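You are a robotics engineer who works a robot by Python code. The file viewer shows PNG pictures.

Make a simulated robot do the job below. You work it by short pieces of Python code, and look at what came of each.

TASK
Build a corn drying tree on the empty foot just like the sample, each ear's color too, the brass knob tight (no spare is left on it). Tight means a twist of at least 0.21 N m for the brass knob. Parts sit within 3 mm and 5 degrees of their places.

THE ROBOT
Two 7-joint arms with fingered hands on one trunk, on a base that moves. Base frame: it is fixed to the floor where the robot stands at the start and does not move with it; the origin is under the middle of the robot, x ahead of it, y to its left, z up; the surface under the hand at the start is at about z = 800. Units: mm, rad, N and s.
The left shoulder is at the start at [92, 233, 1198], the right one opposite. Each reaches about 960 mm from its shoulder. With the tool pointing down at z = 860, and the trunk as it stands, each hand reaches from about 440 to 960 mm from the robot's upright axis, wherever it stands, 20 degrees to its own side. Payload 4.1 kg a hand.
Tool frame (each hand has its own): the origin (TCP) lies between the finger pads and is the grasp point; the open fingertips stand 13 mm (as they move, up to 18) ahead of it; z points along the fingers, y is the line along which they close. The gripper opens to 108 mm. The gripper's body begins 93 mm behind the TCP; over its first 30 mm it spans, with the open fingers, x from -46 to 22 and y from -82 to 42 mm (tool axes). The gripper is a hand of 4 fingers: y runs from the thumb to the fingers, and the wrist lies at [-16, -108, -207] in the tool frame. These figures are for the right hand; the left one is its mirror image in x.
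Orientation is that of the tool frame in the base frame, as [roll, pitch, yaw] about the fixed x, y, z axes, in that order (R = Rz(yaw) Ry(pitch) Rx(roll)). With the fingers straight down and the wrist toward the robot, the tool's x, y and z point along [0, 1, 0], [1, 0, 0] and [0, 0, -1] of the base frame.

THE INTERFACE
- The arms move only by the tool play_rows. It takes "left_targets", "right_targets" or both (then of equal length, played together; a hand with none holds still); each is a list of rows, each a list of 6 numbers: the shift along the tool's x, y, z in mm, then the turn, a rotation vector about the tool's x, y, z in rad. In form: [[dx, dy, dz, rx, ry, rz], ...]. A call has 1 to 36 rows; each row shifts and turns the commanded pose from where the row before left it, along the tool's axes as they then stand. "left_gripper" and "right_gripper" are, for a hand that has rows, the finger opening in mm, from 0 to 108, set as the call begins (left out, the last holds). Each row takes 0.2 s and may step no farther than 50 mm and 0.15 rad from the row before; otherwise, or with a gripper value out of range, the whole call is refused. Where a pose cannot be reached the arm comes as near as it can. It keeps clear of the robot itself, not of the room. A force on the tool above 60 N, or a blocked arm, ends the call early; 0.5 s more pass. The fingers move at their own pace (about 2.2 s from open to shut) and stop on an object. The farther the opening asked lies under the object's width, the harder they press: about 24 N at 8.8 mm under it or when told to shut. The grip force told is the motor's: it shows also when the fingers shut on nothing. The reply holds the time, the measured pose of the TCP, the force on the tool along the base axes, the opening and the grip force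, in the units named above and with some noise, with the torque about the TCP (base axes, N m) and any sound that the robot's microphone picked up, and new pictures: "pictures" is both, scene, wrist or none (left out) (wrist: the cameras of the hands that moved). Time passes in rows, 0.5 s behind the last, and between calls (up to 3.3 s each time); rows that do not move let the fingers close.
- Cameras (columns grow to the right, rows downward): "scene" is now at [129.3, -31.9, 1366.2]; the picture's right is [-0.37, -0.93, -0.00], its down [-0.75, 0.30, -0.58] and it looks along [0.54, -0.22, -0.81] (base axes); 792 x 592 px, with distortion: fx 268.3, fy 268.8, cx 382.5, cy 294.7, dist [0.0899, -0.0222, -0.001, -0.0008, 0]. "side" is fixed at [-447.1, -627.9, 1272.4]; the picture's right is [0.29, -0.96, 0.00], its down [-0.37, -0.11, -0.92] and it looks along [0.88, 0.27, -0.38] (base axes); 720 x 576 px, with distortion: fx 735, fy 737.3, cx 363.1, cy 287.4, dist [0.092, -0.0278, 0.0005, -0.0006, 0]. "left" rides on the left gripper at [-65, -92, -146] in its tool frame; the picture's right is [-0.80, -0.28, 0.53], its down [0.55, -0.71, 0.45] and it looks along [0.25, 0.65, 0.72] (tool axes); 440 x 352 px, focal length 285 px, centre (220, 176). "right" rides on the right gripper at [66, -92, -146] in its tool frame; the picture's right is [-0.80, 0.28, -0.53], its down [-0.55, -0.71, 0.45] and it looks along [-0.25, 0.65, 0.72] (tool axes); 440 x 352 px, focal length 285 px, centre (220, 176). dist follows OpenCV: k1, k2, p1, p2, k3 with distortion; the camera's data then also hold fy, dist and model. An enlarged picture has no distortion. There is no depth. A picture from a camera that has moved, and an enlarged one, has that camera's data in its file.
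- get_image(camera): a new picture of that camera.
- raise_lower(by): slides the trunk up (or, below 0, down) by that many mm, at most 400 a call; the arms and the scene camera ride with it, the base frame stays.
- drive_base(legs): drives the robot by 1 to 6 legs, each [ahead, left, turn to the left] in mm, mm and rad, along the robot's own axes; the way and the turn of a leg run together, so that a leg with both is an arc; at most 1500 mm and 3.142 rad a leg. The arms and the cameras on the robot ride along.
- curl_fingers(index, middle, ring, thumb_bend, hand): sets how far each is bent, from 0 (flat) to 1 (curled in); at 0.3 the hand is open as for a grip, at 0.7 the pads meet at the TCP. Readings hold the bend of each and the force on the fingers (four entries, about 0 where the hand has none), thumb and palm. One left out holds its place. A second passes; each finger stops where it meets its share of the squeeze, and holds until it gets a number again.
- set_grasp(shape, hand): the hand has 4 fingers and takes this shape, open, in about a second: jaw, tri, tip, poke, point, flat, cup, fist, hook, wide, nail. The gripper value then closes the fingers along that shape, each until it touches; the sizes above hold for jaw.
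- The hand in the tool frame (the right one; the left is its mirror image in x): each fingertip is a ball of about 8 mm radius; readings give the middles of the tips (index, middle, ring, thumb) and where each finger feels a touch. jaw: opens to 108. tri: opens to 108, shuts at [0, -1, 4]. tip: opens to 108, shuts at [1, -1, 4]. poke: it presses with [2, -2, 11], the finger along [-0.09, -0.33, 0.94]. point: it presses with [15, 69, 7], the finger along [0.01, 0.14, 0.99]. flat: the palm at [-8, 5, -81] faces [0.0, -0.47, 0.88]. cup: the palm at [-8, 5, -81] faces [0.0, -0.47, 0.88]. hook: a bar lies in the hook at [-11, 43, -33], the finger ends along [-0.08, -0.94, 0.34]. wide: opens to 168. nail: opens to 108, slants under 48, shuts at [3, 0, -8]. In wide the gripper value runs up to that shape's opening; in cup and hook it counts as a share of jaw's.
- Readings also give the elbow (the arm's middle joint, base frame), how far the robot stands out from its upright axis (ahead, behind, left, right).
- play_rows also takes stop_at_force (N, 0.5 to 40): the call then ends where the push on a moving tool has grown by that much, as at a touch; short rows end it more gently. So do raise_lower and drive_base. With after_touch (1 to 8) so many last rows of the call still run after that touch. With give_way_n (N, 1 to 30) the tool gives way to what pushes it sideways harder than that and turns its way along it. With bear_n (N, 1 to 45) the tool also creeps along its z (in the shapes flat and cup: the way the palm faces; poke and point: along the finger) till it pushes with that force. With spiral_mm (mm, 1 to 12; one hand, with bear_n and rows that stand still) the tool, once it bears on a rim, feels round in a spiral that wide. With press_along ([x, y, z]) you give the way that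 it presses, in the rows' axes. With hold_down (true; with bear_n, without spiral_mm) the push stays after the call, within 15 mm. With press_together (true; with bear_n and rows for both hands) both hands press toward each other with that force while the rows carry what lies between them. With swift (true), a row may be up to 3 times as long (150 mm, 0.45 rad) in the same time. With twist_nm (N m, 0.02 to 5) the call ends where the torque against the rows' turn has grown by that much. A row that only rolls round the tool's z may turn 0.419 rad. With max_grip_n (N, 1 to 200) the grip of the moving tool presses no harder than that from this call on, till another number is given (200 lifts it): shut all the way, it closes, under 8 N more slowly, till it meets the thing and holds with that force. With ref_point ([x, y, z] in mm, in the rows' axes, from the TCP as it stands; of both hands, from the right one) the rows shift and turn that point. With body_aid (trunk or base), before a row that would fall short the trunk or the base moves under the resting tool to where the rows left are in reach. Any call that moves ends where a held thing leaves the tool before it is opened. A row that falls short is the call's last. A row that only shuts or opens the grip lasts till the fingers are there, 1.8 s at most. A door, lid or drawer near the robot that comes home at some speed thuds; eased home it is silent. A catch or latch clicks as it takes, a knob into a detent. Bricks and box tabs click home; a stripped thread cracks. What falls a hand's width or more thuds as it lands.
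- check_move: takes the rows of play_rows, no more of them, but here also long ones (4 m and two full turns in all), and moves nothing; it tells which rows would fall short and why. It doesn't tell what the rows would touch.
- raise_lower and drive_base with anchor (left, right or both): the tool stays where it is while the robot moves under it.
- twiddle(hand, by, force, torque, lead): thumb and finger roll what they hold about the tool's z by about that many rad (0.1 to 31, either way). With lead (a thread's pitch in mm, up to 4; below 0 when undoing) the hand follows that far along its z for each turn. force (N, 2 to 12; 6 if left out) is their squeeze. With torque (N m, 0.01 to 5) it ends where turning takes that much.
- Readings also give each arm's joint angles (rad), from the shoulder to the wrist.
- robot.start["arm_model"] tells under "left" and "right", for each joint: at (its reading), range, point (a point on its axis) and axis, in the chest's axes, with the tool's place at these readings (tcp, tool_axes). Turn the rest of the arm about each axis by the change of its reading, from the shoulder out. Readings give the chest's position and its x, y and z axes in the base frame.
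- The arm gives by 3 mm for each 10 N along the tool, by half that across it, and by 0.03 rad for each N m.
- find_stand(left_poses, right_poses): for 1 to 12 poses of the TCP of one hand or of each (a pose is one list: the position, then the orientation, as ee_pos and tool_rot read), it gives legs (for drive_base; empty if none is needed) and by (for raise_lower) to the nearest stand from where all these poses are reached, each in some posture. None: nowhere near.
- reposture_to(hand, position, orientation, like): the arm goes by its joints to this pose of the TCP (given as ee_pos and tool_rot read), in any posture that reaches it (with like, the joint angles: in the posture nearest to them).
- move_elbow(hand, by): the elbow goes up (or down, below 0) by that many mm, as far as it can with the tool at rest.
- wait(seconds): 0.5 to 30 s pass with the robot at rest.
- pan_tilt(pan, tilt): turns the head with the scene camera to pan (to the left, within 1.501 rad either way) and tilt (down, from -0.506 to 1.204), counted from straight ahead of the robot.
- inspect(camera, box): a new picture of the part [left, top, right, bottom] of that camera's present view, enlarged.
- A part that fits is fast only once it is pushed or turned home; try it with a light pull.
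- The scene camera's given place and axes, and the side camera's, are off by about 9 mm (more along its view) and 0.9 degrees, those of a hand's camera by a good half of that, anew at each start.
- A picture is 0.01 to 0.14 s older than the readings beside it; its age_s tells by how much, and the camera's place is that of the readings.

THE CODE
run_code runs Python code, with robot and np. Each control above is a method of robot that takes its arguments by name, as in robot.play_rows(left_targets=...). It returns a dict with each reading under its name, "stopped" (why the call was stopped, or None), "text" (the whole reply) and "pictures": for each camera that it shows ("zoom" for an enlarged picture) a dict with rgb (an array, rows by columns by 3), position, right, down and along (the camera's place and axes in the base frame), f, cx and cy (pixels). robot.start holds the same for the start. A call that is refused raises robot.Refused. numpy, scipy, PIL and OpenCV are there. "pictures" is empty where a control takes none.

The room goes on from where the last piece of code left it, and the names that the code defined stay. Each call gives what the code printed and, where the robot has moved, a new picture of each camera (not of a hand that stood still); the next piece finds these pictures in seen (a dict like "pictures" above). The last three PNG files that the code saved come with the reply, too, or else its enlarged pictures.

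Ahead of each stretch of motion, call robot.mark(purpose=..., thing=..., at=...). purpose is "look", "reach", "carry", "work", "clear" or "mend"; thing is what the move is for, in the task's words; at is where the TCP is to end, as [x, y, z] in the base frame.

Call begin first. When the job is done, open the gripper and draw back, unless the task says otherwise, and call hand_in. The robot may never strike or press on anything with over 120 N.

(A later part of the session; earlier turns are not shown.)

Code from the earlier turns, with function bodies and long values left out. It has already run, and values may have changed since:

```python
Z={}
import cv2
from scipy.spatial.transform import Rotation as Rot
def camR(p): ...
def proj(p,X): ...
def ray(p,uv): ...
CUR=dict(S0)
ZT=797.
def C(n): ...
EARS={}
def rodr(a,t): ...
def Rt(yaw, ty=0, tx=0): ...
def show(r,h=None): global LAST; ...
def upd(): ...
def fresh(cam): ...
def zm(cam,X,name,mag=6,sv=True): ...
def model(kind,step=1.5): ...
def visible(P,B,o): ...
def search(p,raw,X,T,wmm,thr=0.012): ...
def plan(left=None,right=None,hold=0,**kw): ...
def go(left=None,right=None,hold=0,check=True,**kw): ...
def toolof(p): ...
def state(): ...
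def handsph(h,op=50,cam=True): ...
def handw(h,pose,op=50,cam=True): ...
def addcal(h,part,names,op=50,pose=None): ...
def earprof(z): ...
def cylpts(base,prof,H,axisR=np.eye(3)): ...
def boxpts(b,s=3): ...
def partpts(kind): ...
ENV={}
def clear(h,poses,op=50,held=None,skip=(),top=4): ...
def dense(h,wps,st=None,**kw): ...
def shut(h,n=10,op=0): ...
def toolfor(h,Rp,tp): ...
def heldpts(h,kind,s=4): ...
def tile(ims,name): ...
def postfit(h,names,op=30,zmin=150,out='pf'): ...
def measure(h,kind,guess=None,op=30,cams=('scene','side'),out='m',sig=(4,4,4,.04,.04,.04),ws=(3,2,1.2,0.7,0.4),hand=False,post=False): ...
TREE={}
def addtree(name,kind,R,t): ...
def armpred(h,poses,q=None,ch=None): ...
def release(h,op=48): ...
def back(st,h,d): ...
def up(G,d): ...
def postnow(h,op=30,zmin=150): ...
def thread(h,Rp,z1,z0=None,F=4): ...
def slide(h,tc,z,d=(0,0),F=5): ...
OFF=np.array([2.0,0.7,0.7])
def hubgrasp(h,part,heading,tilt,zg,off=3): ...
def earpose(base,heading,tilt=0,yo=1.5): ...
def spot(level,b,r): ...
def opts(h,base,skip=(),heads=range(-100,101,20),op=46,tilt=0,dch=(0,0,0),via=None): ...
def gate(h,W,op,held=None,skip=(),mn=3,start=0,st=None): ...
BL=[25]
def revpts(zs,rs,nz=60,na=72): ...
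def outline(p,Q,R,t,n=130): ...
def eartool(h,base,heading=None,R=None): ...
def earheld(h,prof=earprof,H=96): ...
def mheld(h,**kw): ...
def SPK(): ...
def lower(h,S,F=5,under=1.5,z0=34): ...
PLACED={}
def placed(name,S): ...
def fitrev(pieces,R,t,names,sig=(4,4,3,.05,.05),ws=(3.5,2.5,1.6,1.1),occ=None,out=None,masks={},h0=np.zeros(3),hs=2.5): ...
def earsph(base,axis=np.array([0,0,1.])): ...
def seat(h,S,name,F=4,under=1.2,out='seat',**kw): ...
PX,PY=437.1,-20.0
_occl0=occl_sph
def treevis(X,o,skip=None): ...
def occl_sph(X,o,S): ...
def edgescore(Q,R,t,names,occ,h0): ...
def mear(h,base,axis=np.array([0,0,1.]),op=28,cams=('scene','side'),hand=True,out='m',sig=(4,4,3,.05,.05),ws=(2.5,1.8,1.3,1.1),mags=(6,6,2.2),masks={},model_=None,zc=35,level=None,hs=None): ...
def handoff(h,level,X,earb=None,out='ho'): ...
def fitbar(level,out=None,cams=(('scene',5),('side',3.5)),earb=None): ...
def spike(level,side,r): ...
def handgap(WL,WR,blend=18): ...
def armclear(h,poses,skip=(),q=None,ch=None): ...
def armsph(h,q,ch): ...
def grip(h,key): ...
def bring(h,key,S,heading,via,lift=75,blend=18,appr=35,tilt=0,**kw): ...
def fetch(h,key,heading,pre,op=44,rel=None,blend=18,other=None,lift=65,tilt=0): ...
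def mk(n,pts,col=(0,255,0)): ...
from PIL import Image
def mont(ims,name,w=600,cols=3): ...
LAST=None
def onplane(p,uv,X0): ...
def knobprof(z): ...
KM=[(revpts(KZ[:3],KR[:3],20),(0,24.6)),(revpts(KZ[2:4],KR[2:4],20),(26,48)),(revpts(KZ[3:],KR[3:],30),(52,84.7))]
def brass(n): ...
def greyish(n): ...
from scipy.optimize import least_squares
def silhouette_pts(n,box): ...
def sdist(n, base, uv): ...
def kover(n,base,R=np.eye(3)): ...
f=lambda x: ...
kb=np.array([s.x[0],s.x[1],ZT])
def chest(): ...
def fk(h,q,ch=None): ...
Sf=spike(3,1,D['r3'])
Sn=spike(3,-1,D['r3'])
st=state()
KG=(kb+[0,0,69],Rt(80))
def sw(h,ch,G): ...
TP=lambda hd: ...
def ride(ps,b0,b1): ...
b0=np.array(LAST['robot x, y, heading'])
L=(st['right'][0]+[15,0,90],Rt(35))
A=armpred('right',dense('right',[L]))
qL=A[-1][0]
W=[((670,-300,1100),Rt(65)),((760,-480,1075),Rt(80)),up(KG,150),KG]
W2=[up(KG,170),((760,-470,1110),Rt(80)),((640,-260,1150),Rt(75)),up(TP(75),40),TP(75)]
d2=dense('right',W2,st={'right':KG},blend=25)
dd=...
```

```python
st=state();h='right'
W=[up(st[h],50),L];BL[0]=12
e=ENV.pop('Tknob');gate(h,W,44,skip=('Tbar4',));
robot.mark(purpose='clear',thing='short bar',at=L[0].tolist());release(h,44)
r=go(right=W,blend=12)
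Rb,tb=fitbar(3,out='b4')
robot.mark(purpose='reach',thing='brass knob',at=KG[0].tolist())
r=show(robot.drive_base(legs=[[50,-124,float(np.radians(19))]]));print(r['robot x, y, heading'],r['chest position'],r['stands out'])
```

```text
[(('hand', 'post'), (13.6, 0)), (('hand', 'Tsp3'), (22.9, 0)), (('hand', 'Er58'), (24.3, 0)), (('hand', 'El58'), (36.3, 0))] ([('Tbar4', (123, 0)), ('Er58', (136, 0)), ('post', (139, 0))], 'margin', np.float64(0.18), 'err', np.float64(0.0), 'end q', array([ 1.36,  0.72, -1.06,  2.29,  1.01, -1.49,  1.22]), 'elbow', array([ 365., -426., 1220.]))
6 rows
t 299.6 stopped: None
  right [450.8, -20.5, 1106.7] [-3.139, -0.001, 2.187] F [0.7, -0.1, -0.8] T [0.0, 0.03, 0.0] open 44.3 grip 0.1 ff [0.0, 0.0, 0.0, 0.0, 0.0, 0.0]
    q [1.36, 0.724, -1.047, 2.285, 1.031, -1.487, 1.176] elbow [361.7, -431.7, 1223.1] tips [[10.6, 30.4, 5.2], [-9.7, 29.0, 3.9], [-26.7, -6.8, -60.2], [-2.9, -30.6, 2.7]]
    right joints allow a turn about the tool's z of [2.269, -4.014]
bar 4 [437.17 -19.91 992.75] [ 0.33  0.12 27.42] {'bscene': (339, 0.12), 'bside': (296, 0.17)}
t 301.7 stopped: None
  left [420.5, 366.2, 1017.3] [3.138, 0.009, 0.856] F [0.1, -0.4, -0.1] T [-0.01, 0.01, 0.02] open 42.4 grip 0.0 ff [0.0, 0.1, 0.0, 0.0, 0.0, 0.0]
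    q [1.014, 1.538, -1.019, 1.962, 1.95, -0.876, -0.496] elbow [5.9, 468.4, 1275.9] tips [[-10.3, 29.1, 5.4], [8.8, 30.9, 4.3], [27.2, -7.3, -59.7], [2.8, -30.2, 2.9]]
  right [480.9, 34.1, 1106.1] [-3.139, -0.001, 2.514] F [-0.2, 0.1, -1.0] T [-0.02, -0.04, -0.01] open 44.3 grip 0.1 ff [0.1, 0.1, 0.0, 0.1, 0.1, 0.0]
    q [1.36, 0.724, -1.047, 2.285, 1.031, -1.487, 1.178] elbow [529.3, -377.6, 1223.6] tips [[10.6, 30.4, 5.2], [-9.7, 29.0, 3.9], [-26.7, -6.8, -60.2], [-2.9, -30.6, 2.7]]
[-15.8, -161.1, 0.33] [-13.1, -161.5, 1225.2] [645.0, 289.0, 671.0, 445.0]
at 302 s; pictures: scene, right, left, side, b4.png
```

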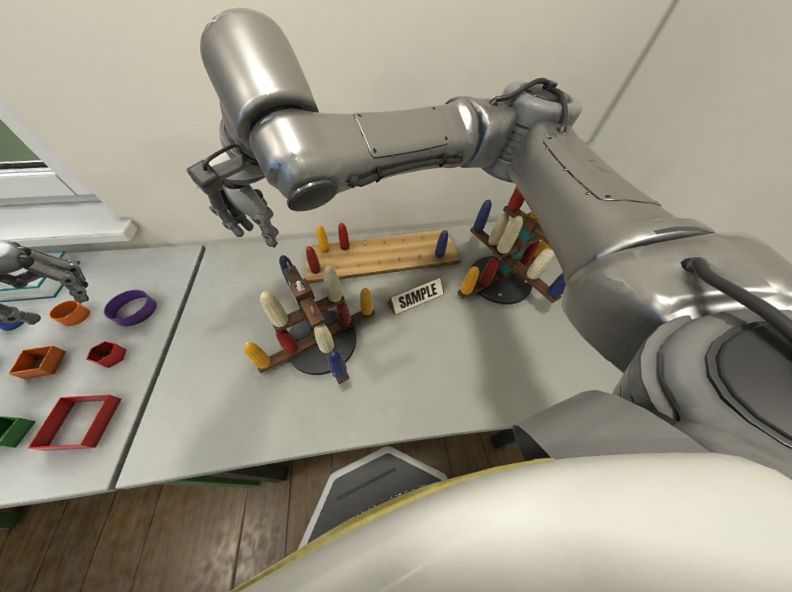

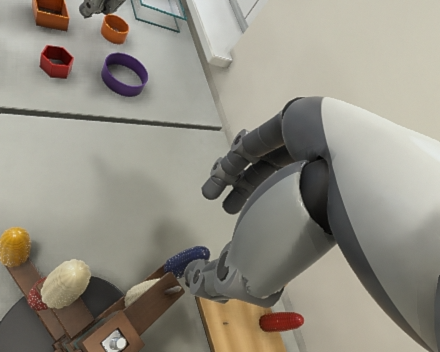

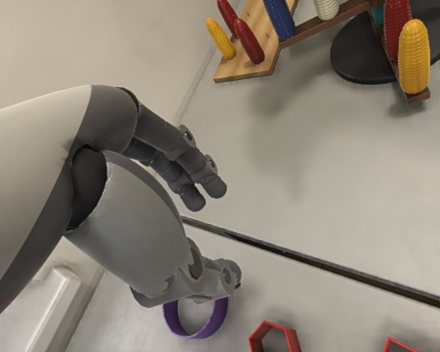

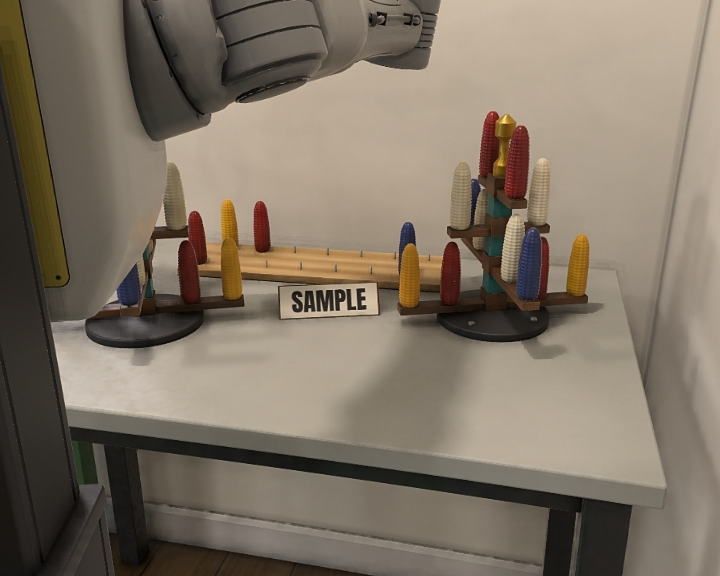

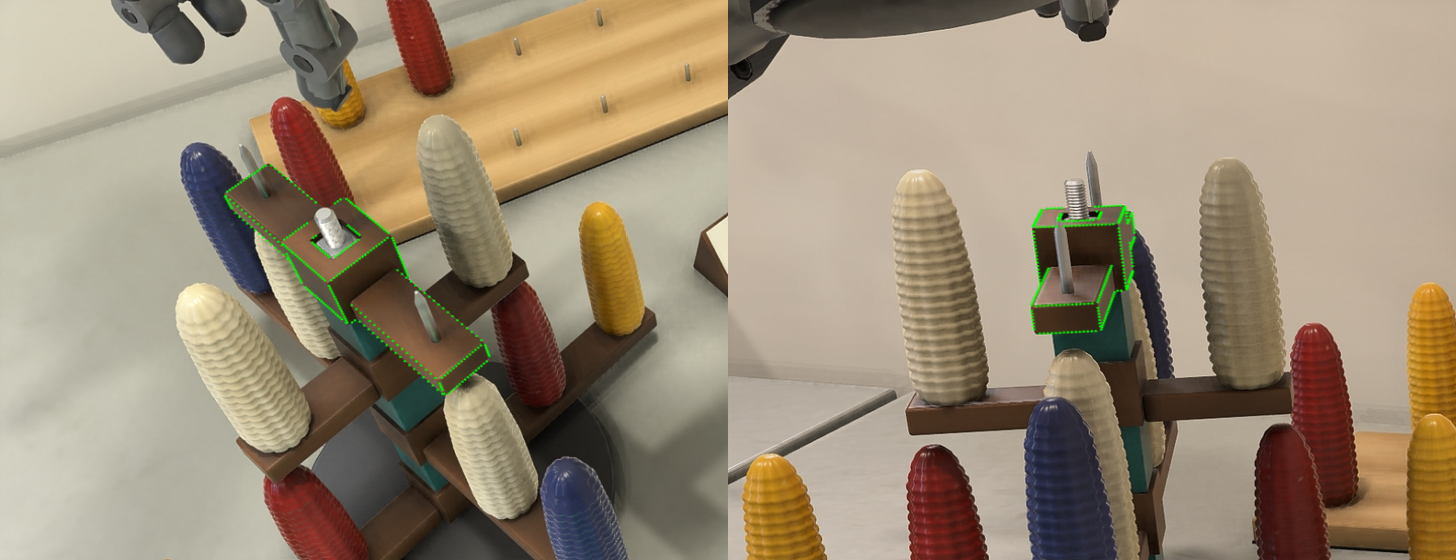

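```python
upd();st=state();fresh('scene')
def treepts(p,occ,X=None,rad=200):
    o=p['position'];PP=[];TT=[]
    for nm,(kind,R,t) in TREE.items():
        P,T,B=model(kind);Xw=P@R.T+t;v=visible(P,B,(o-t)@R)&_occl0(Xw,o,occ)&treevis(Xw,o,nm)&(np.linalg.norm(P[:,:2],axis=1)>12)
        if X is not None:v&=np.linalg.norm(Xw-X,axis=1)<rad
        PP.append(Xw[v]);TT.append(T[v]@R.T)
    return np.concatenate(PP),np.concatenate(TT)
def camoff(names,occ,X=None,rad=200,out=None,d0s=None):
    P,T=treepts(C(names[0]),occ,X,rad);best=None
    for d0 in d0s or([np.zeros(3)]+[s*2.0*v for v in camR(C(names[0]))[:2] for s in(-1,1)]):
        d=d0.copy()
        for w in(2.2,1.4,0.9,0.6):
            M=[]
            for n in names:m,nn,ok,pm=search(C(n),Z[n],P+d,T,w);M.append((C(n),P[ok],m[ok],nn[ok],pm))
            rs=lambda d:np.concatenate([((proj(p,Q+d)-m)*nn).sum(1)/pm for p,Q,m,nn,pm in M])
            def f(d):
                r=rs(d)/max(.3,w/3);return np.r_[np.sign(r)*np.sqrt(np.log1p(r*r))*0.4,d/2]
            d=least_squares(f,d).x
        sc=(np.abs(rs(d))<0.5).sum()
        if best is None or sc>best[0]:best=(sc,d,len(P))
    d=best[1];print(names,'offset',d,best[0],best[2])
    if out:
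        im=Z[names[0]]['rgb'].copy()
        for u,v in proj(C(names[0]),P+d):cv2.circle(im,(int(u*16),int(v*16)),12,(0,255,0),-1,cv2.LINE_AA,4)
        Image.fromarray(im).save(out+'.png')
    return d
zm('scene',np.array([PX,PY,930.]),'ts',4,False)
occ=np.concatenate([earsph(b) for b in PLACED.values()])
dS=camoff(['ts'],occ,out='a')
W=[((670,-300,1100),Rt(68)),((760,-480,1075),Rt(80)),up(KG,150),up(KG,60)]
BL[0]=25
gate('right',W+[KG],44,skip=('knob',))
print(robot.check_move(**plan(right=W+[KG],blend=25))['text'])
```

```text
['ts'] offset [ 0.43  1.45 -0.11] 713 933
[(('hand', 'sample'), (13.7, 100)), (('hand', 'table'), (54.5, 102)), (('hand', 'Er58'), (58.4, 8)), (('hand', 'Tbar4'), (59.9, 1))] ([('rwall', (46, 43)), ('sample', (52, 51)), ('back', (78, 37))], 'margin', np.float64(0.18), 'err', np.float64(0.0), 'end q', array([ 0.68,  1.26, -0.68,  1.04,  2.05, -1.27, -1.35]), 'elbow', array([ 410., -626., 1156.]))
every row is in reach
right fingertips at the last pose, as now bent (base frame): [[744.0, -509.0, 865.0], [763.0, -513.0, 866.0], [774.0, -552.0, 930.0], [746.0, -571.0, 867.0]]
at 302 s; pictures: scene, side, a.png
```

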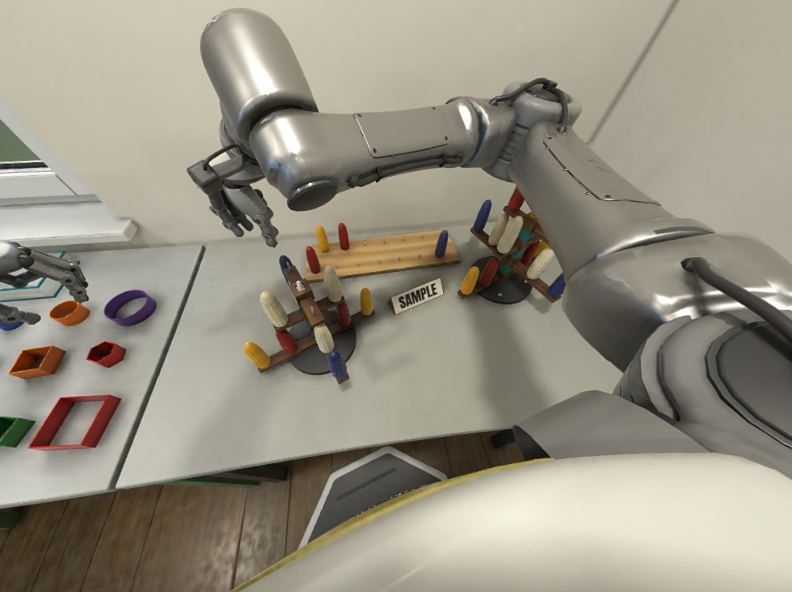

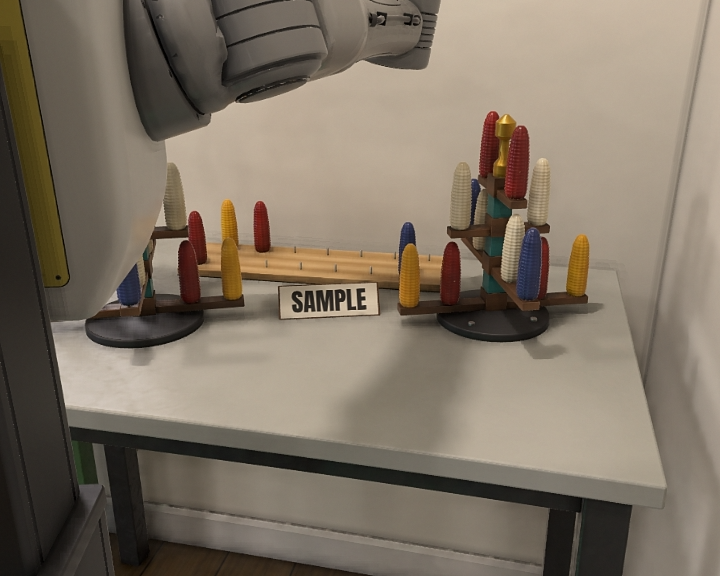

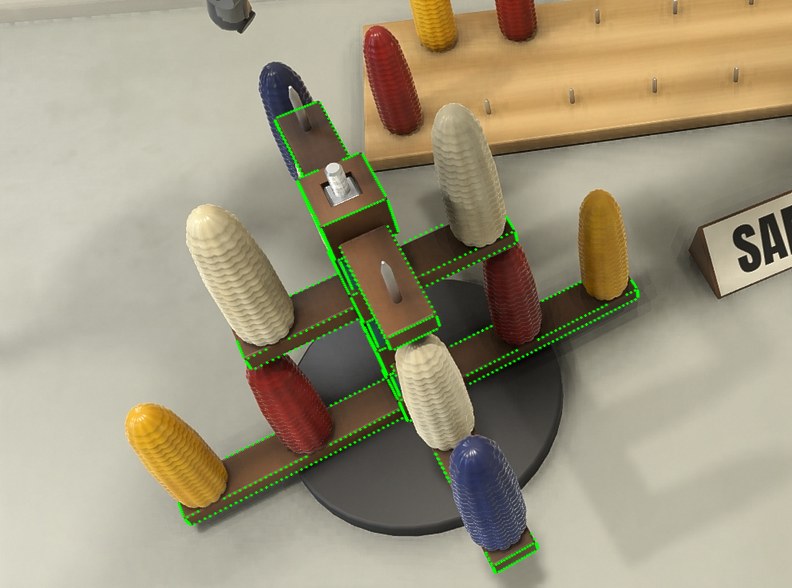

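```python
r=show(robot.set_grasp(shape='tip',hand='right'),'right')
r=go(right=W,right_gripper=44,blend=25);assert not r['stopped']
upd();st=state()
zm('right',kb+[0,0,45],'mh',2,False);fresh('side');fresh('scene')
mont([kover('mh',kb)],'a.png',w=880,cols=1)
```

```text
t 302.6 stopped: None
  right [481.2, 34.2, 1105.9] [-3.139, -0.001, 2.514] F [-0.1, 0.1, -0.7] T [0.02, 0.01, -0.03] open 105.1 grip 0.0 ff [0.0, 0.0, 0.0, 0.1, 0.0, 0.1]
    q [1.36, 0.724, -1.047, 2.285, 1.031, -1.487, 1.178] elbow [527.4, -377.5, 1223.1] tips [[-0.2, 61.1, 3.2], [-9.8, -4.8, -45.6], [-26.7, -6.8, -60.2], [-6.1, -60.3, 1.7]]
23 rows
t 308.2 stopped: None
  right [748.1, -541.2, 929.0] [3.139, 0.0, 2.965] F [-0.4, 0.2, 0.6] T [0.03, 0.0, 0.01] open 44.9 grip 0.1 ff [0.0, 0.0, 0.1, 0.1, 0.0, 0.1]
    q [0.717, 1.344, -0.654, 1.131, 2.072, -1.312, -1.257] elbow [401.3, -640.9, 1188.0] tips [[0.7, 30.2, 4.1], [-9.8, -4.1, -51.3], [-26.8, -8.3, -60.1], [-2.8, -29.7, 2.7]]
    right joints allow a turn about the tool's z of [0.873, -0.698]
at 308 s; pictures: scene, right, side, a.png
```

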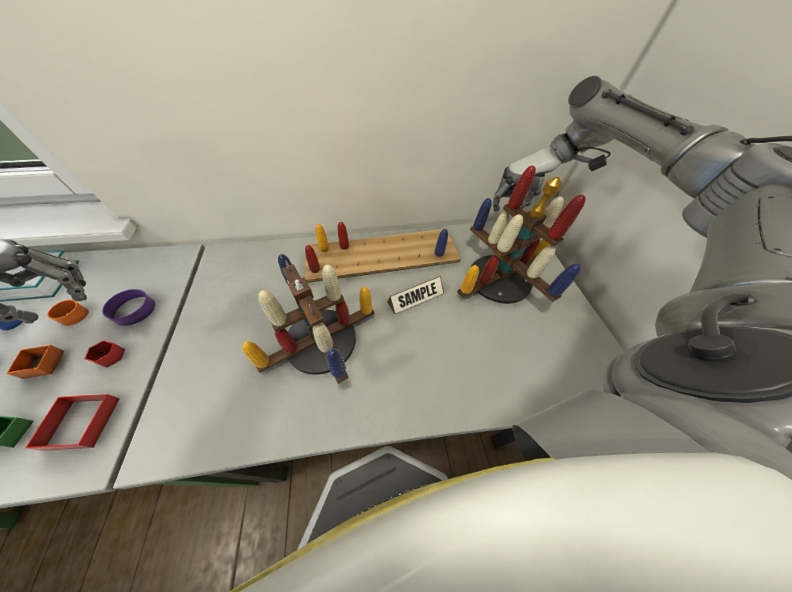

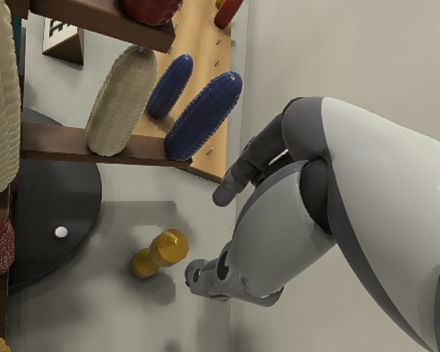

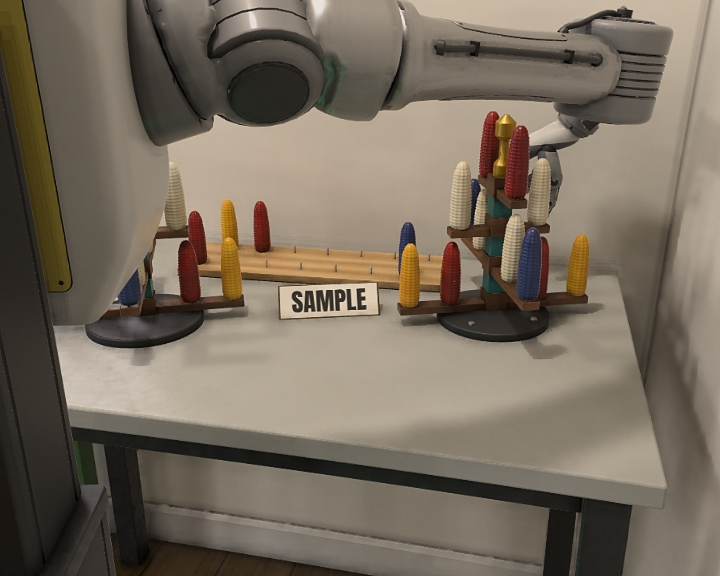

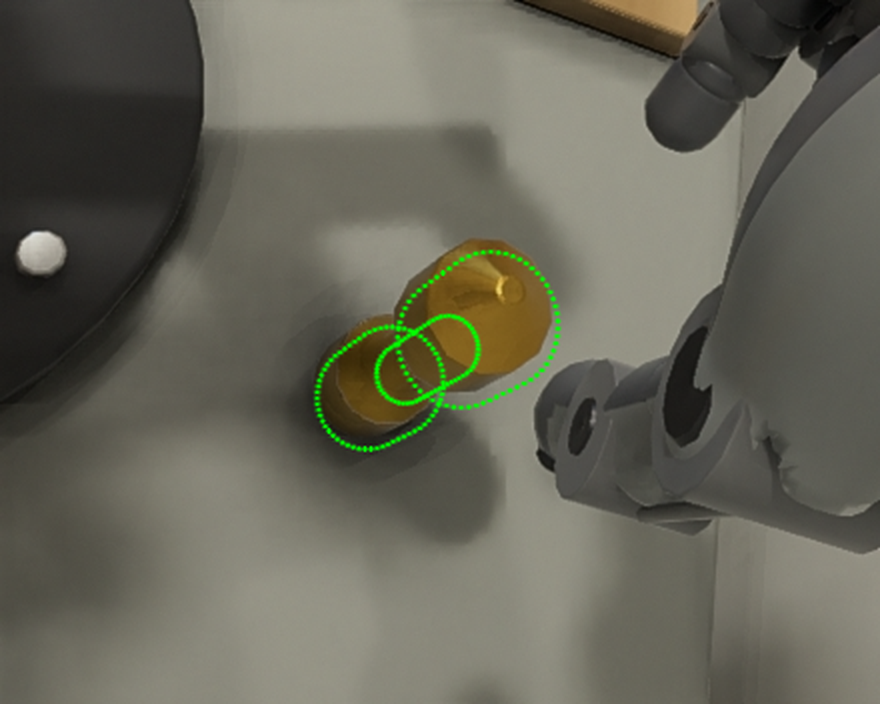

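```python
zm('right',kb+[0,0,45],'mh',3.5,False)
def bedge(n,thr=0.62):
    im=cv2.GaussianBlur(Z[n]['rgb'].astype(float),(0,0),0.8);B=((im[...,2]+4)/(im[...,0]+4)<thr)&(im[...,1]>0.5*im[...,0])&(im[...,0]>25)
    k,lab,stt,_=cv2.connectedComponentsWithStats(B.astype(np.uint8));j=1+stt[1:,4].argmax()
    c=max(cv2.findContours((lab==j).astype(np.uint8),cv2.RETR_EXTERNAL,cv2.CHAIN_APPROX_NONE)[0],key=len)[:,0];return c.astype(float)
c=bedge('mh')[::4]
f=lambda x:sdist('mh',np.array([x[0],x[1],ZT+x[2]]),c)-x[3]
s=least_squares(lambda x:np.r_[f(x),x[2]/0.3],[746,-537,0,0],loss='soft_l1',f_scale=0.4);print(s.x,np.median(np.abs(s.fun)))
kb2=np.array([s.x[0],s.x[1],ZT+s.x[2]])
im=kover('mh',kb2)
for u,v in c:cv2.circle(im,(int(u),int(v)),1,(255,0,255),-1)
mont([im],'a.png',w=880,cols=1);print(st['right'][0])
```

```text
[ 744.16 -537.44    0.01   -0.41] 0.17918817567950107
[ 748.31 -540.56  929.38]
at 308 s; pictures: a.png
```

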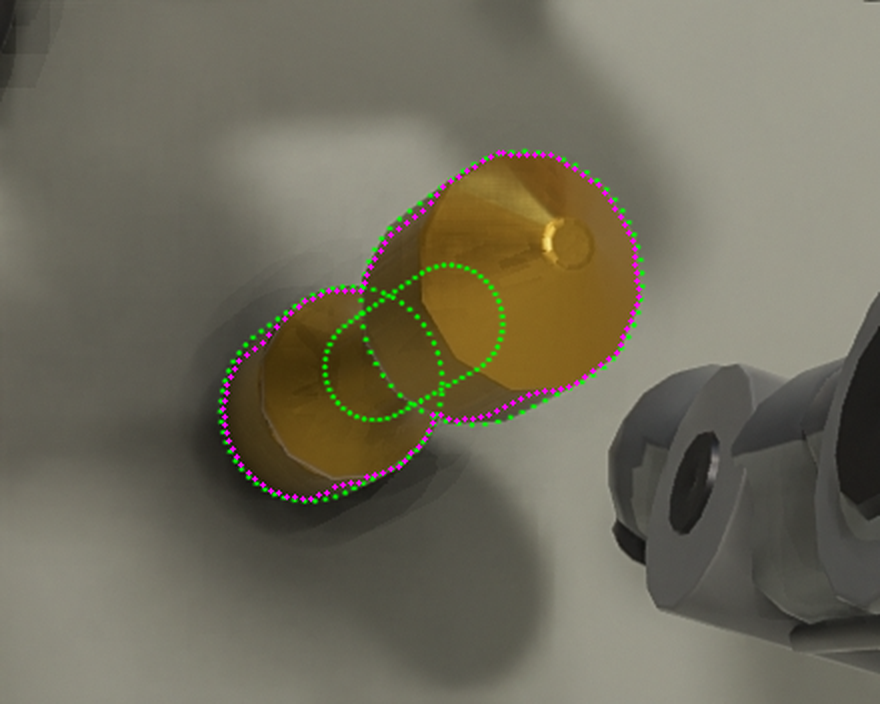

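```python
kb=kb2;ENV['knob']=cylpts(kb,knobprof,84)
R=Rt(80);KG=(kb+[0,0,69.3]+0.3*R[:,1],R)
W=[up(KG,25),KG];BL[0]=6
gate(h,W,44,skip=('knob',))
r=go(right=W,vmax=20,blend=6);assert not r['stopped']
p,Rh=state()[h];print('err',p-KG[0])
zm('right',kb+[0,0,45],'mh',2.5,False)
tips=np.array(r['right_fingertips'])@Rh.T+p
im=kover('mh',kb)
for u,v in proj(C('mh'),tips[[0,3]]):cv2.circle(im,(int(u),int(v)),3,(255,0,255),1)
mont([im],'a.png',w=880,cols=1)
```

```text
[(('hand', 'sample'), (10.6, 5)), (('hand', 'table'), (54.8, 7)), (('hand', 'back'), (78.1, 0)), (('hand', 'rwall'), (89.9, 0))] ([('rwall', (48, 0)), ('sample', (57, 3)), ('back', (92, 0))], 'margin', np.float64(0.7), 'err', np.float64(0.0), 'end q', array([ 0.67,  1.28, -0.67,  1.1 ,  2.05, -1.26, -1.31]), 'elbow', array([ 407., -635., 1159.]))
5 rows
t 309.6 stopped: None
  right [742.7, -537.1, 871.1] [3.139, -0.001, 2.976] F [0.4, -0.6, 0.8] T [0.0, -0.02, 0.0] open 44.9 grip 0.1 ff [0.0, 0.0, 0.0, 0.0, 0.0, 0.0]
    q [0.67, 1.274, -0.681, 1.08, 2.063, -1.251, -1.333] elbow [403.0, -636.7, 1162.2] tips [[0.7, 30.2, 4.1], [-9.8, -4.1, -51.3], [-26.8, -8.3, -60.1], [-2.8, -29.7, 2.7]]
    right joints allow a turn about the tool's z of [0.698, -0.524]
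err [-1.84  0.54 -0.92]
at 310 s; pictures: scene, right, side, a.png
```

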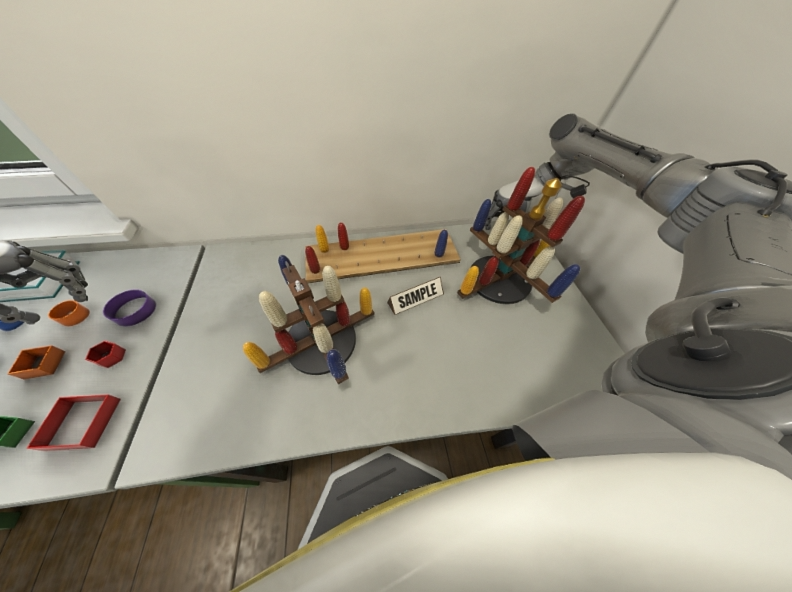

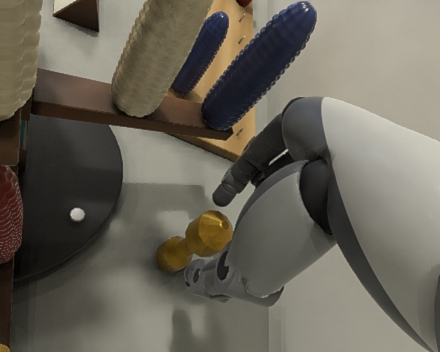

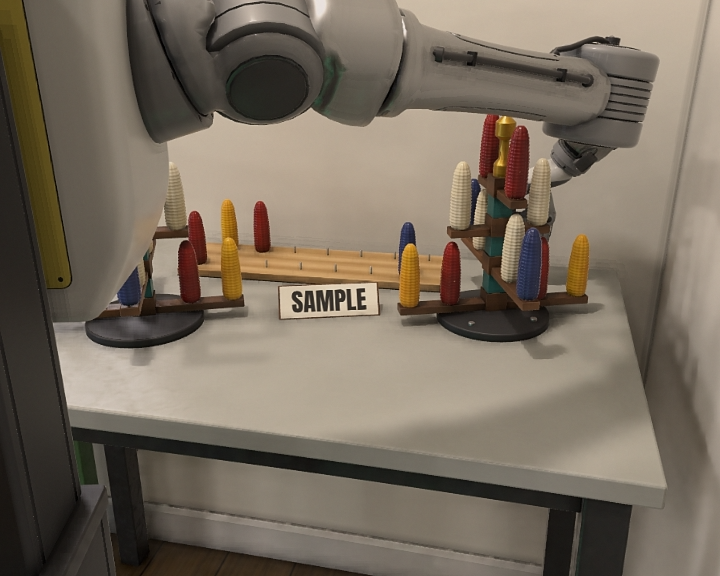

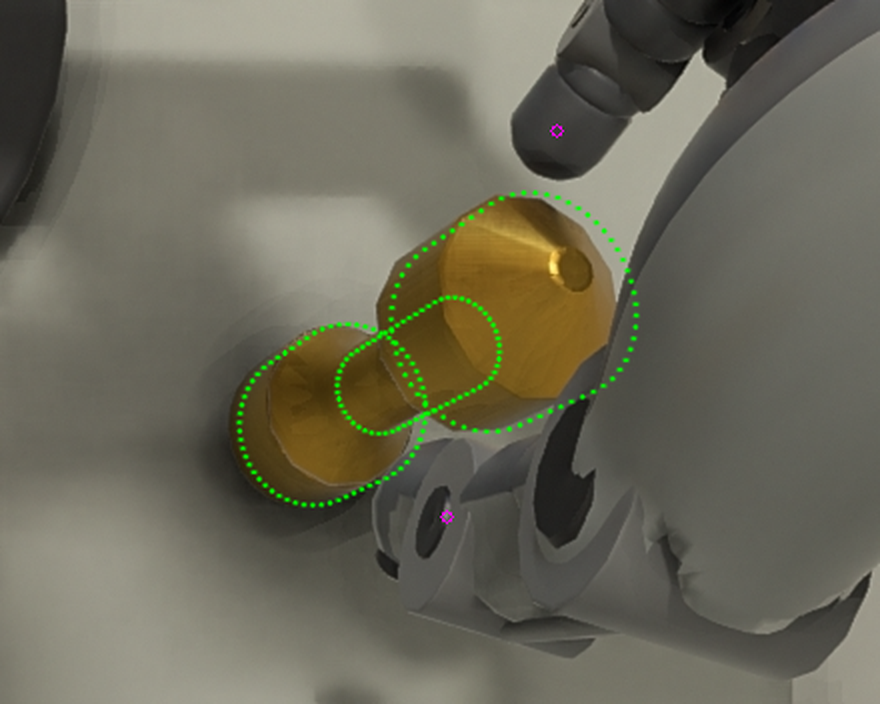

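```python
def kfit(n,base,axis=np.array([0,0,1.]),zs=1.5,tilt=1e-4,out='a',thr=0.62):
    c=bedge(n,thr)[::3];p=C(n);Rk=lambda x:Rot.from_rotvec([x[3],x[4],0]).as_matrix()@Rot.from_rotvec(np.cross([0,0,1],axis)).as_matrix()
    d0=ray(p,c)
    def sd(x):
        R=Rk(x);b=base+x[:3]+axis*45-R@[0,0,45];d=d0@R;o=(p['position']-b)@R;L=np.linalg.norm(o+[0,0,-42]);s=np.linspace(L-70,L+70,351)
        X=o+d[:,None,:]*s[None,:,None];r=np.hypot(X[...,0],X[...,1]);z=X[...,2];zz=np.clip(z,0,84.7);sl=(knobprof(zz+.05)-knobprof(zz-.05))/.1
        return np.maximum((r-knobprof(zz))/np.sqrt(1+sl*sl),np.maximum(-z,z-84.7)).min(1)+0.35
    x=np.zeros(5);sig=np.array([5,5,zs,tilt,tilt])
    for sc in(1.5,0.7,0.35):
        def f(x):
            r=sd(x)/sc;return np.r_[np.sign(r)*np.sqrt(np.log1p(r*r))*0.5,x/sig]
        x=least_squares(f,x,x_scale=sig).x
    R=Rk(x);b=base+x[:3]+axis*45-R@[0,0,45];e=sd(x)
    if out:
        im=kover(n,b,R)
        for (u,v),k in zip(c,e):cv2.circle(im,(int(u),int(v)),1,(255,0,255) if abs(k)<0.7 else(255,0,0),-1)
        mont([im],out+'.png',w=880,cols=1)
    pt,Rt_=toolof(CUR[Z[n]['cam']]);print('knob',b,'lean',np.degrees(R[:2,2]),'inliers',(np.abs(e)<0.7).sum(),len(e),'head in hand',Rt_.T@(b+R@[0,0,65.5]-pt),'base in hand',Rt_.T@(b-pt))
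    return b,R
print(Z['mh']['position'],CUR['right']['position'])
b,Rk=kfit('mh',kb)
```

```text
[ 662.6 -617.2 1014.5] [ 662.6 -617.2 1014.5]
knob [ 743.04 -537.23  797.53] lean [-0.  0.] inliers 151 168 head in hand [-0.77 -0.53  5.88] base in hand [-0.87 -0.67 71.38]
at 310 s; pictures: a.png
```

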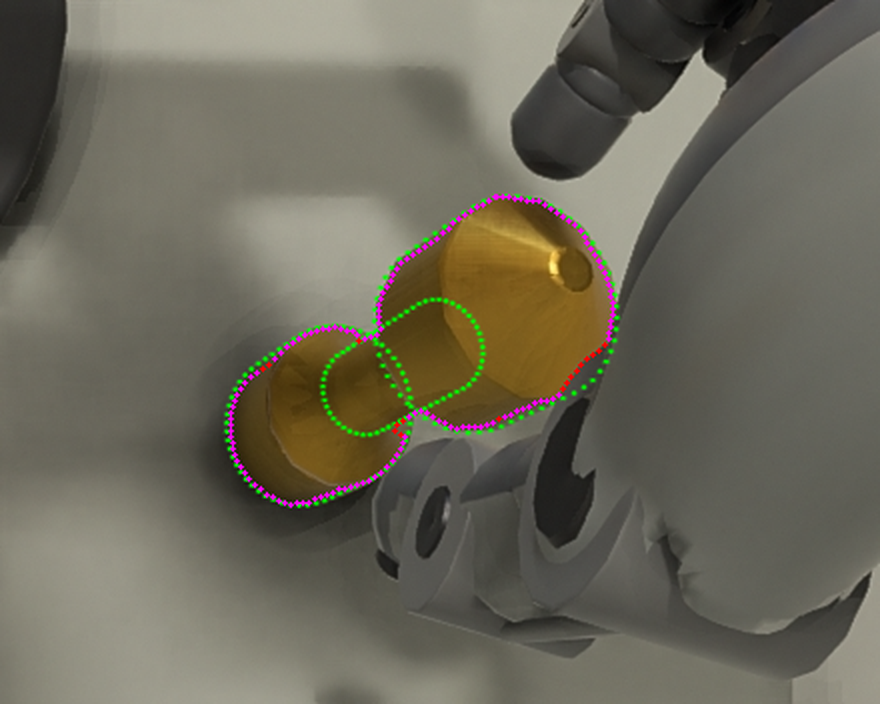

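```python
r=show(robot.play_rows(right_targets=[[0.]*6]*2,right_gripper=0,max_grip_n=12),'right')
upd();st=state();zm('right',kb+[0,0,45],'mh',2.5,False);b,Rk=kfit('mh',b,tilt=0.02)
```

```text
t 311.3 stopped: None
  right [742.6, -537.3, 871.0] [3.139, -0.001, 2.976] F [0.0, 0.5, 0.6] T [0.0, -0.02, 0.01] open 23.0 grip 12.0 ff [10.7, 0.0, 0.0, 0.1, 10.9, 0.0]
    q [0.668, 1.274, -0.681, 1.082, 2.061, -1.251, -1.333] elbow [403.0, -636.7, 1162.2] tips [[0.3, 17.5, 2.9], [-10.1, -4.3, -56.0], [-26.3, -6.3, -63.7], [-0.9, -19.9, 3.3]]
    left_mean force [-0.11, -0.16, 0.06]
    right_mean force [0.1, -0.11, 0.09]
    right_touch [[-0.9, 13.5, 3.8], None, None, [0.1, -14.3, 3.5]]
    right joints allow a turn about the tool's z of [0.698, -0.524]
knob [ 743.55 -536.96  796.87] lean [0.29 1.18] inliers 113 168 head in hand [-1.29  1.44  6.39] base in hand [-1.29 -0.05 71.87]
at 311 s; pictures: scene, right, side, a.png
```

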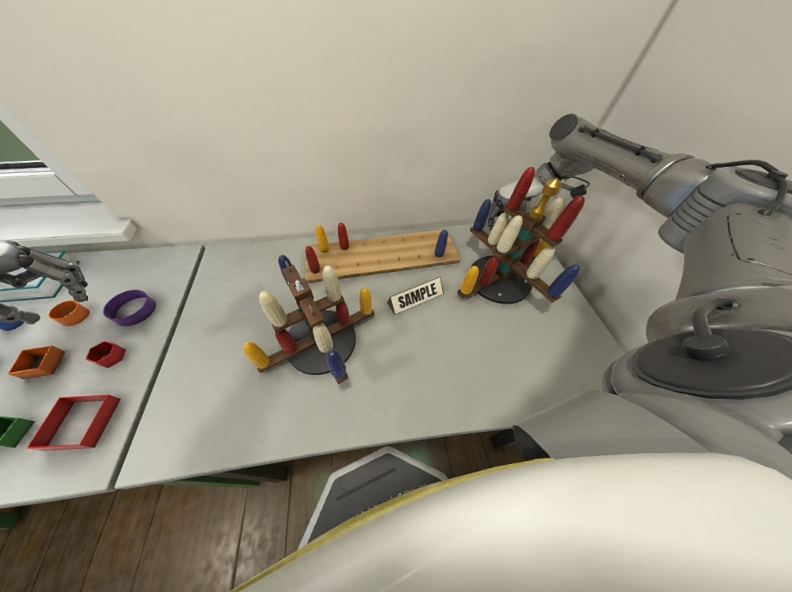

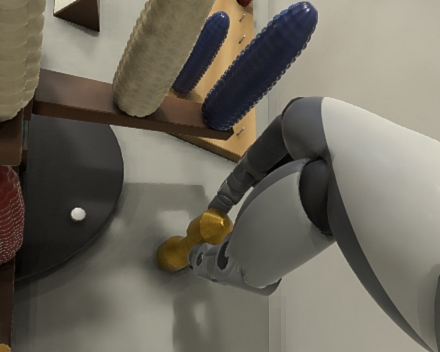

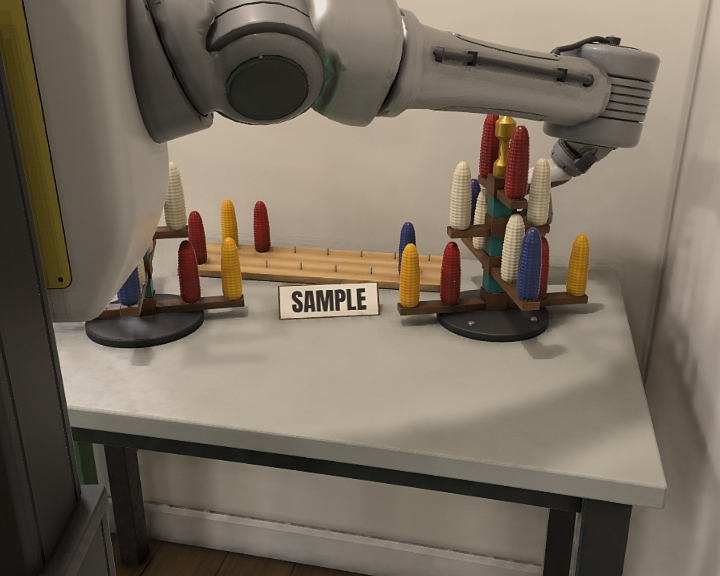

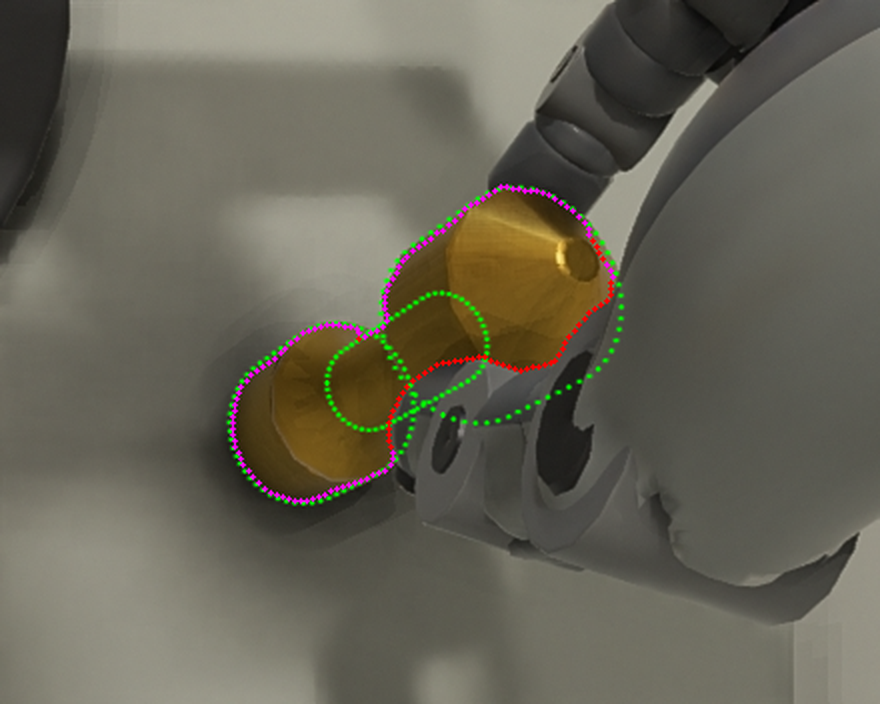

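```python
del ENV['knob']
p,R=st[h];KH=np.array([-0.6,-0.4,70.5])
hk=cylpts(KH,knobprof,84,axisR=np.diag([1,-1,-1.]))[::3]
Rh=Rt(88);H1=(np.array([PX,PY,1045.])-OFF*[0.7,0,1]-Rh@KH,Rh)
W=[up(st[h],170),((762,-470,1110),Rt(80)),((640,-250,1160),Rt(84)),up(H1,35),H1];BL[0]=22
dd=dense(h,W,blend=22);print(clear(h,dd[10:-5],28,hk))
gate(h,W,28,hk,start=2)
robot.mark(purpose='carry',thing='brass knob',at=H1[0].tolist())
r=go(right=W,blend=22,vmax=34);assert not r['stopped']
upd();st=state();fresh('scene')
X=np.array([PX,PY,1050.]);zm('right',X,'mh',2.5,False);zm('scene',X+[0,0,10],'mscene',7,False)
mont([Z['mh']['rgb'],Z['mscene']['rgb']],'a.png',w=800,cols=2)
```

```text
[(('hand', 'sample'), (20.2, 0)), (('held', 'Er58'), (37.3, 88)), (('held', 'sample'), (41.0, 16)), (('held', 'post'), (43.2, 92))]
[(('held', 'post'), (11.2, 105)), (('hand', 'sample'), (11.6, 0)), (('held', 'table'), (21.5, 0)), (('held', 'Tbar4'), (23.9, 105))] ([('rwall', (41, 8)), ('sample', (57, 0)), ('back', (74, 16))], 'margin', np.float64(0.12), 'err', np.float64(0.0), 'end q', array([ 1.34,  0.93, -0.94,  2.39,  1.42, -1.19,  0.58]), 'elbow', array([ 522., -453., 1245.]))
29 rows
t 318.4 stopped: None
  right [437.8, -17.8, 1114.5] [-3.138, -0.001, 3.101] F [-0.2, 0.6, -0.3] T [-0.05, -0.01, 0.0] open 22.6 grip 12.3 ff [11.6, 0.1, 0.1, 0.1, 11.5, 0.0]
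    q [1.316, 0.918, -0.939, 2.391, 1.393, -1.201, 0.569] elbow [517.7, -454.4, 1237.7] tips [[0.3, 17.5, 2.9], [-9.4, -2.8, -63.2], [-27.4, -4.2, -71.5], [-0.9, -19.9, 3.3]]
    right_touch [[0.0, 14.3, 3.5], None, None, [0.1, -14.2, 3.2]]
    right joints allow a turn about the tool's z of [2.269, -3.665]
at 318 s; pictures: scene, right, side, a.png
```

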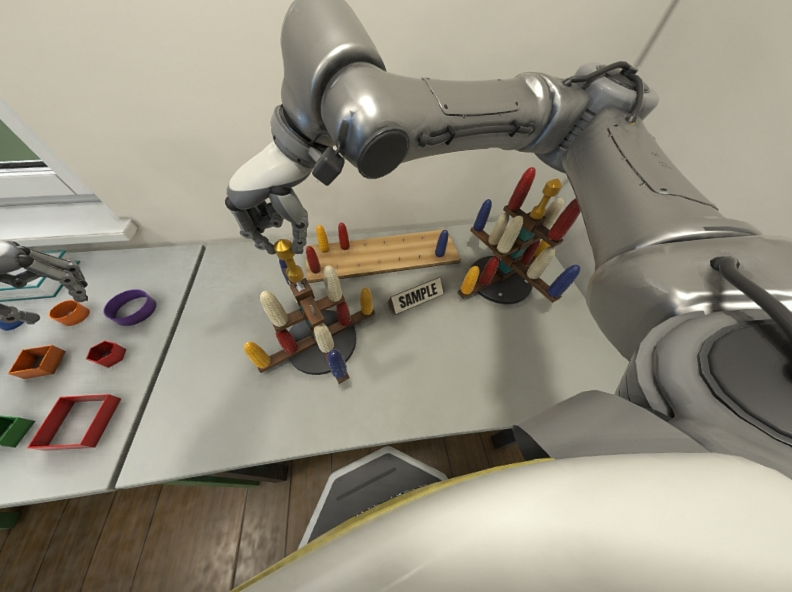

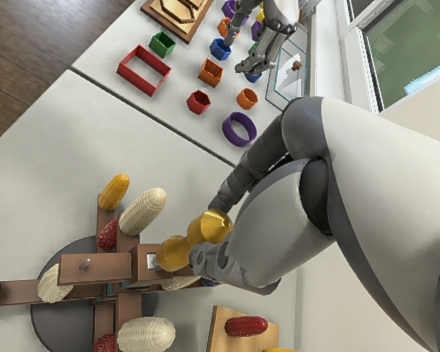

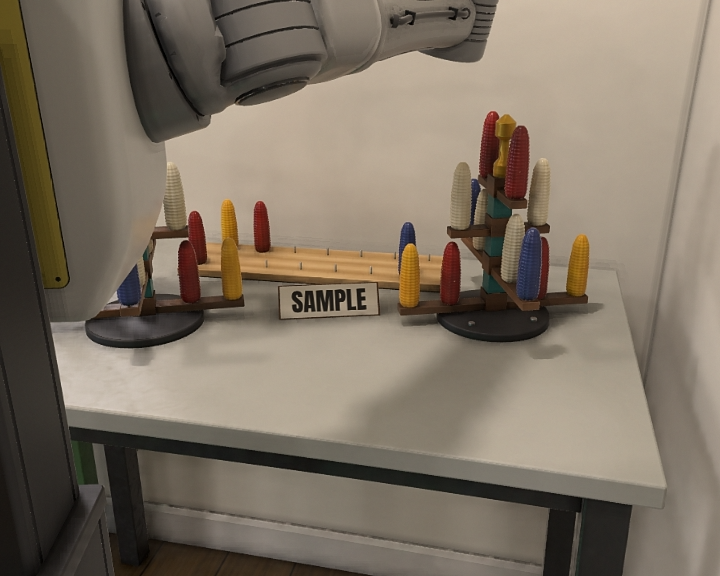

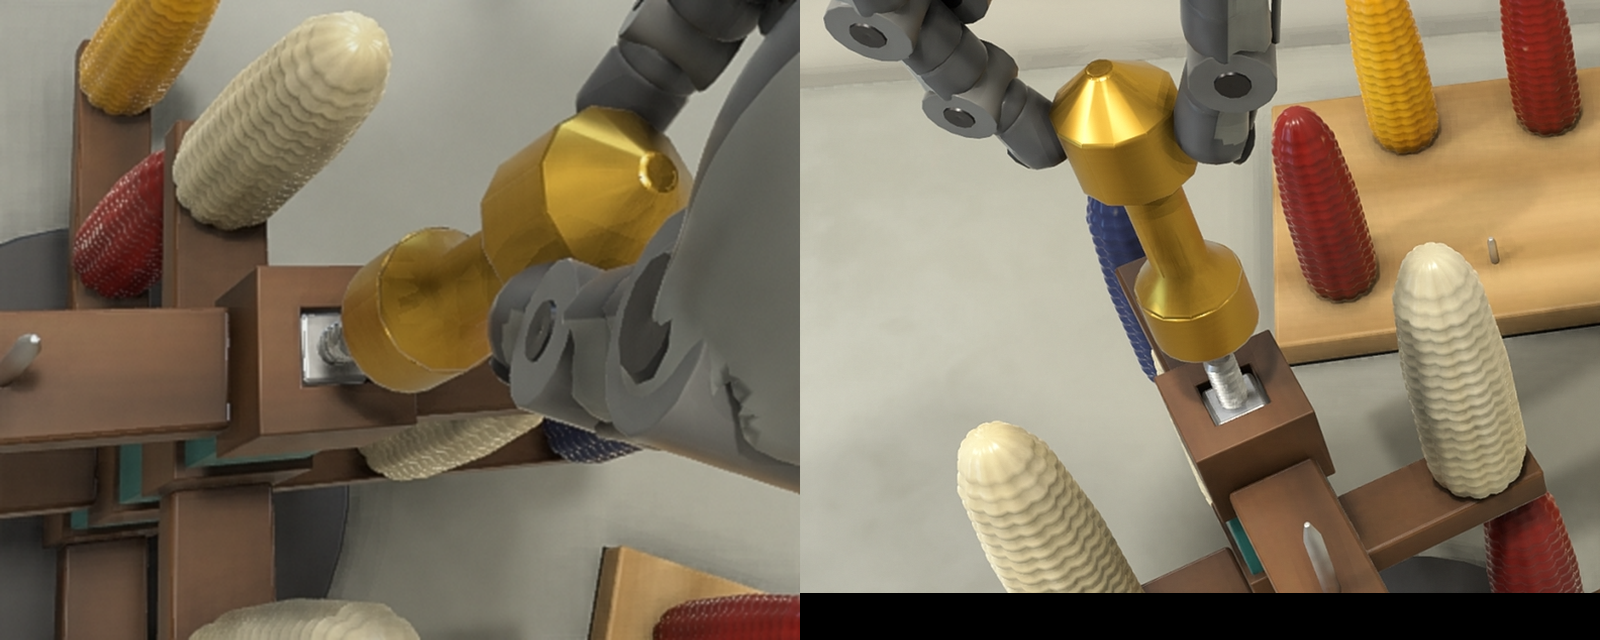

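```python
def knobsph(b,ax=np.array([0,0,1.])): return np.array([[*(b+ax*z),knobprof(z)+1.5] for z in np.arange(6,80,5.)])
def tie(n,occ,X,rad=110,out=None,extra=()):
    d=camoff([n,*extra],occ,X,rad,out);
    for k in(n,*extra):Z[k]['position']=np.array(Z[k]['position'])-d
    return d
def kmeas(b,ax=np.array([0,0,1.]),op=24,sig=(4,4,3,.04,.04),hand=True,out='m'):
    st=state();fresh('scene');X=np.array([PX,PY,1005.])
    zm('scene',b+[0,0,12],'mscene',6,False);names=['mscene']
    if hand:zm('right',b+[0,0,5],'mh',2,False);names.append('mh')
    oh=handw('right',st['right'],op,False)+[0,0,0,2];oe=np.concatenate([earsph(e) for e in PLACED.values()])
    for n in names:tie(n,np.r_[oh,oe,knobsph(b,ax)],X,out='o'+n)
    R=Rot.from_rotvec(np.cross([0,0,1],ax)).as_matrix()
    Rc,tc,info=fitrev(KM,R,b,names,sig=sig,ws=(3,2,1.3,0.9),occ=np.r_[oh-[0,0,0,1],oe],out=out,hs=0.15)
    print('knob',tc,'off axis',tc[:2]-[PX,PY],'lean',np.degrees(Rc[:2,2]),info);return tc,Rc[:,2],st
p,R=st[h]
kt,ka,st=kmeas(p+R@KH+[1,0,0])
```

```text
['mscene'] offset [-0.21  0.38  0.77] 318 491
['mh'] offset [-1.64  0.88  1.02] 327 460
knob [ 441.21  -18.72 1044.49] off axis [4.11 1.28] lean [0.21 0.63] {'mscene': (273, 0.16, -0.05), 'mh': (188, 0.16, 0.01), 'sd': [0.26, 0.13, 0.31], 'hoff': [-0.1, 0.0, -0.0]}
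at 318 s; pictures: omscene.png, omh.png, m.png
```

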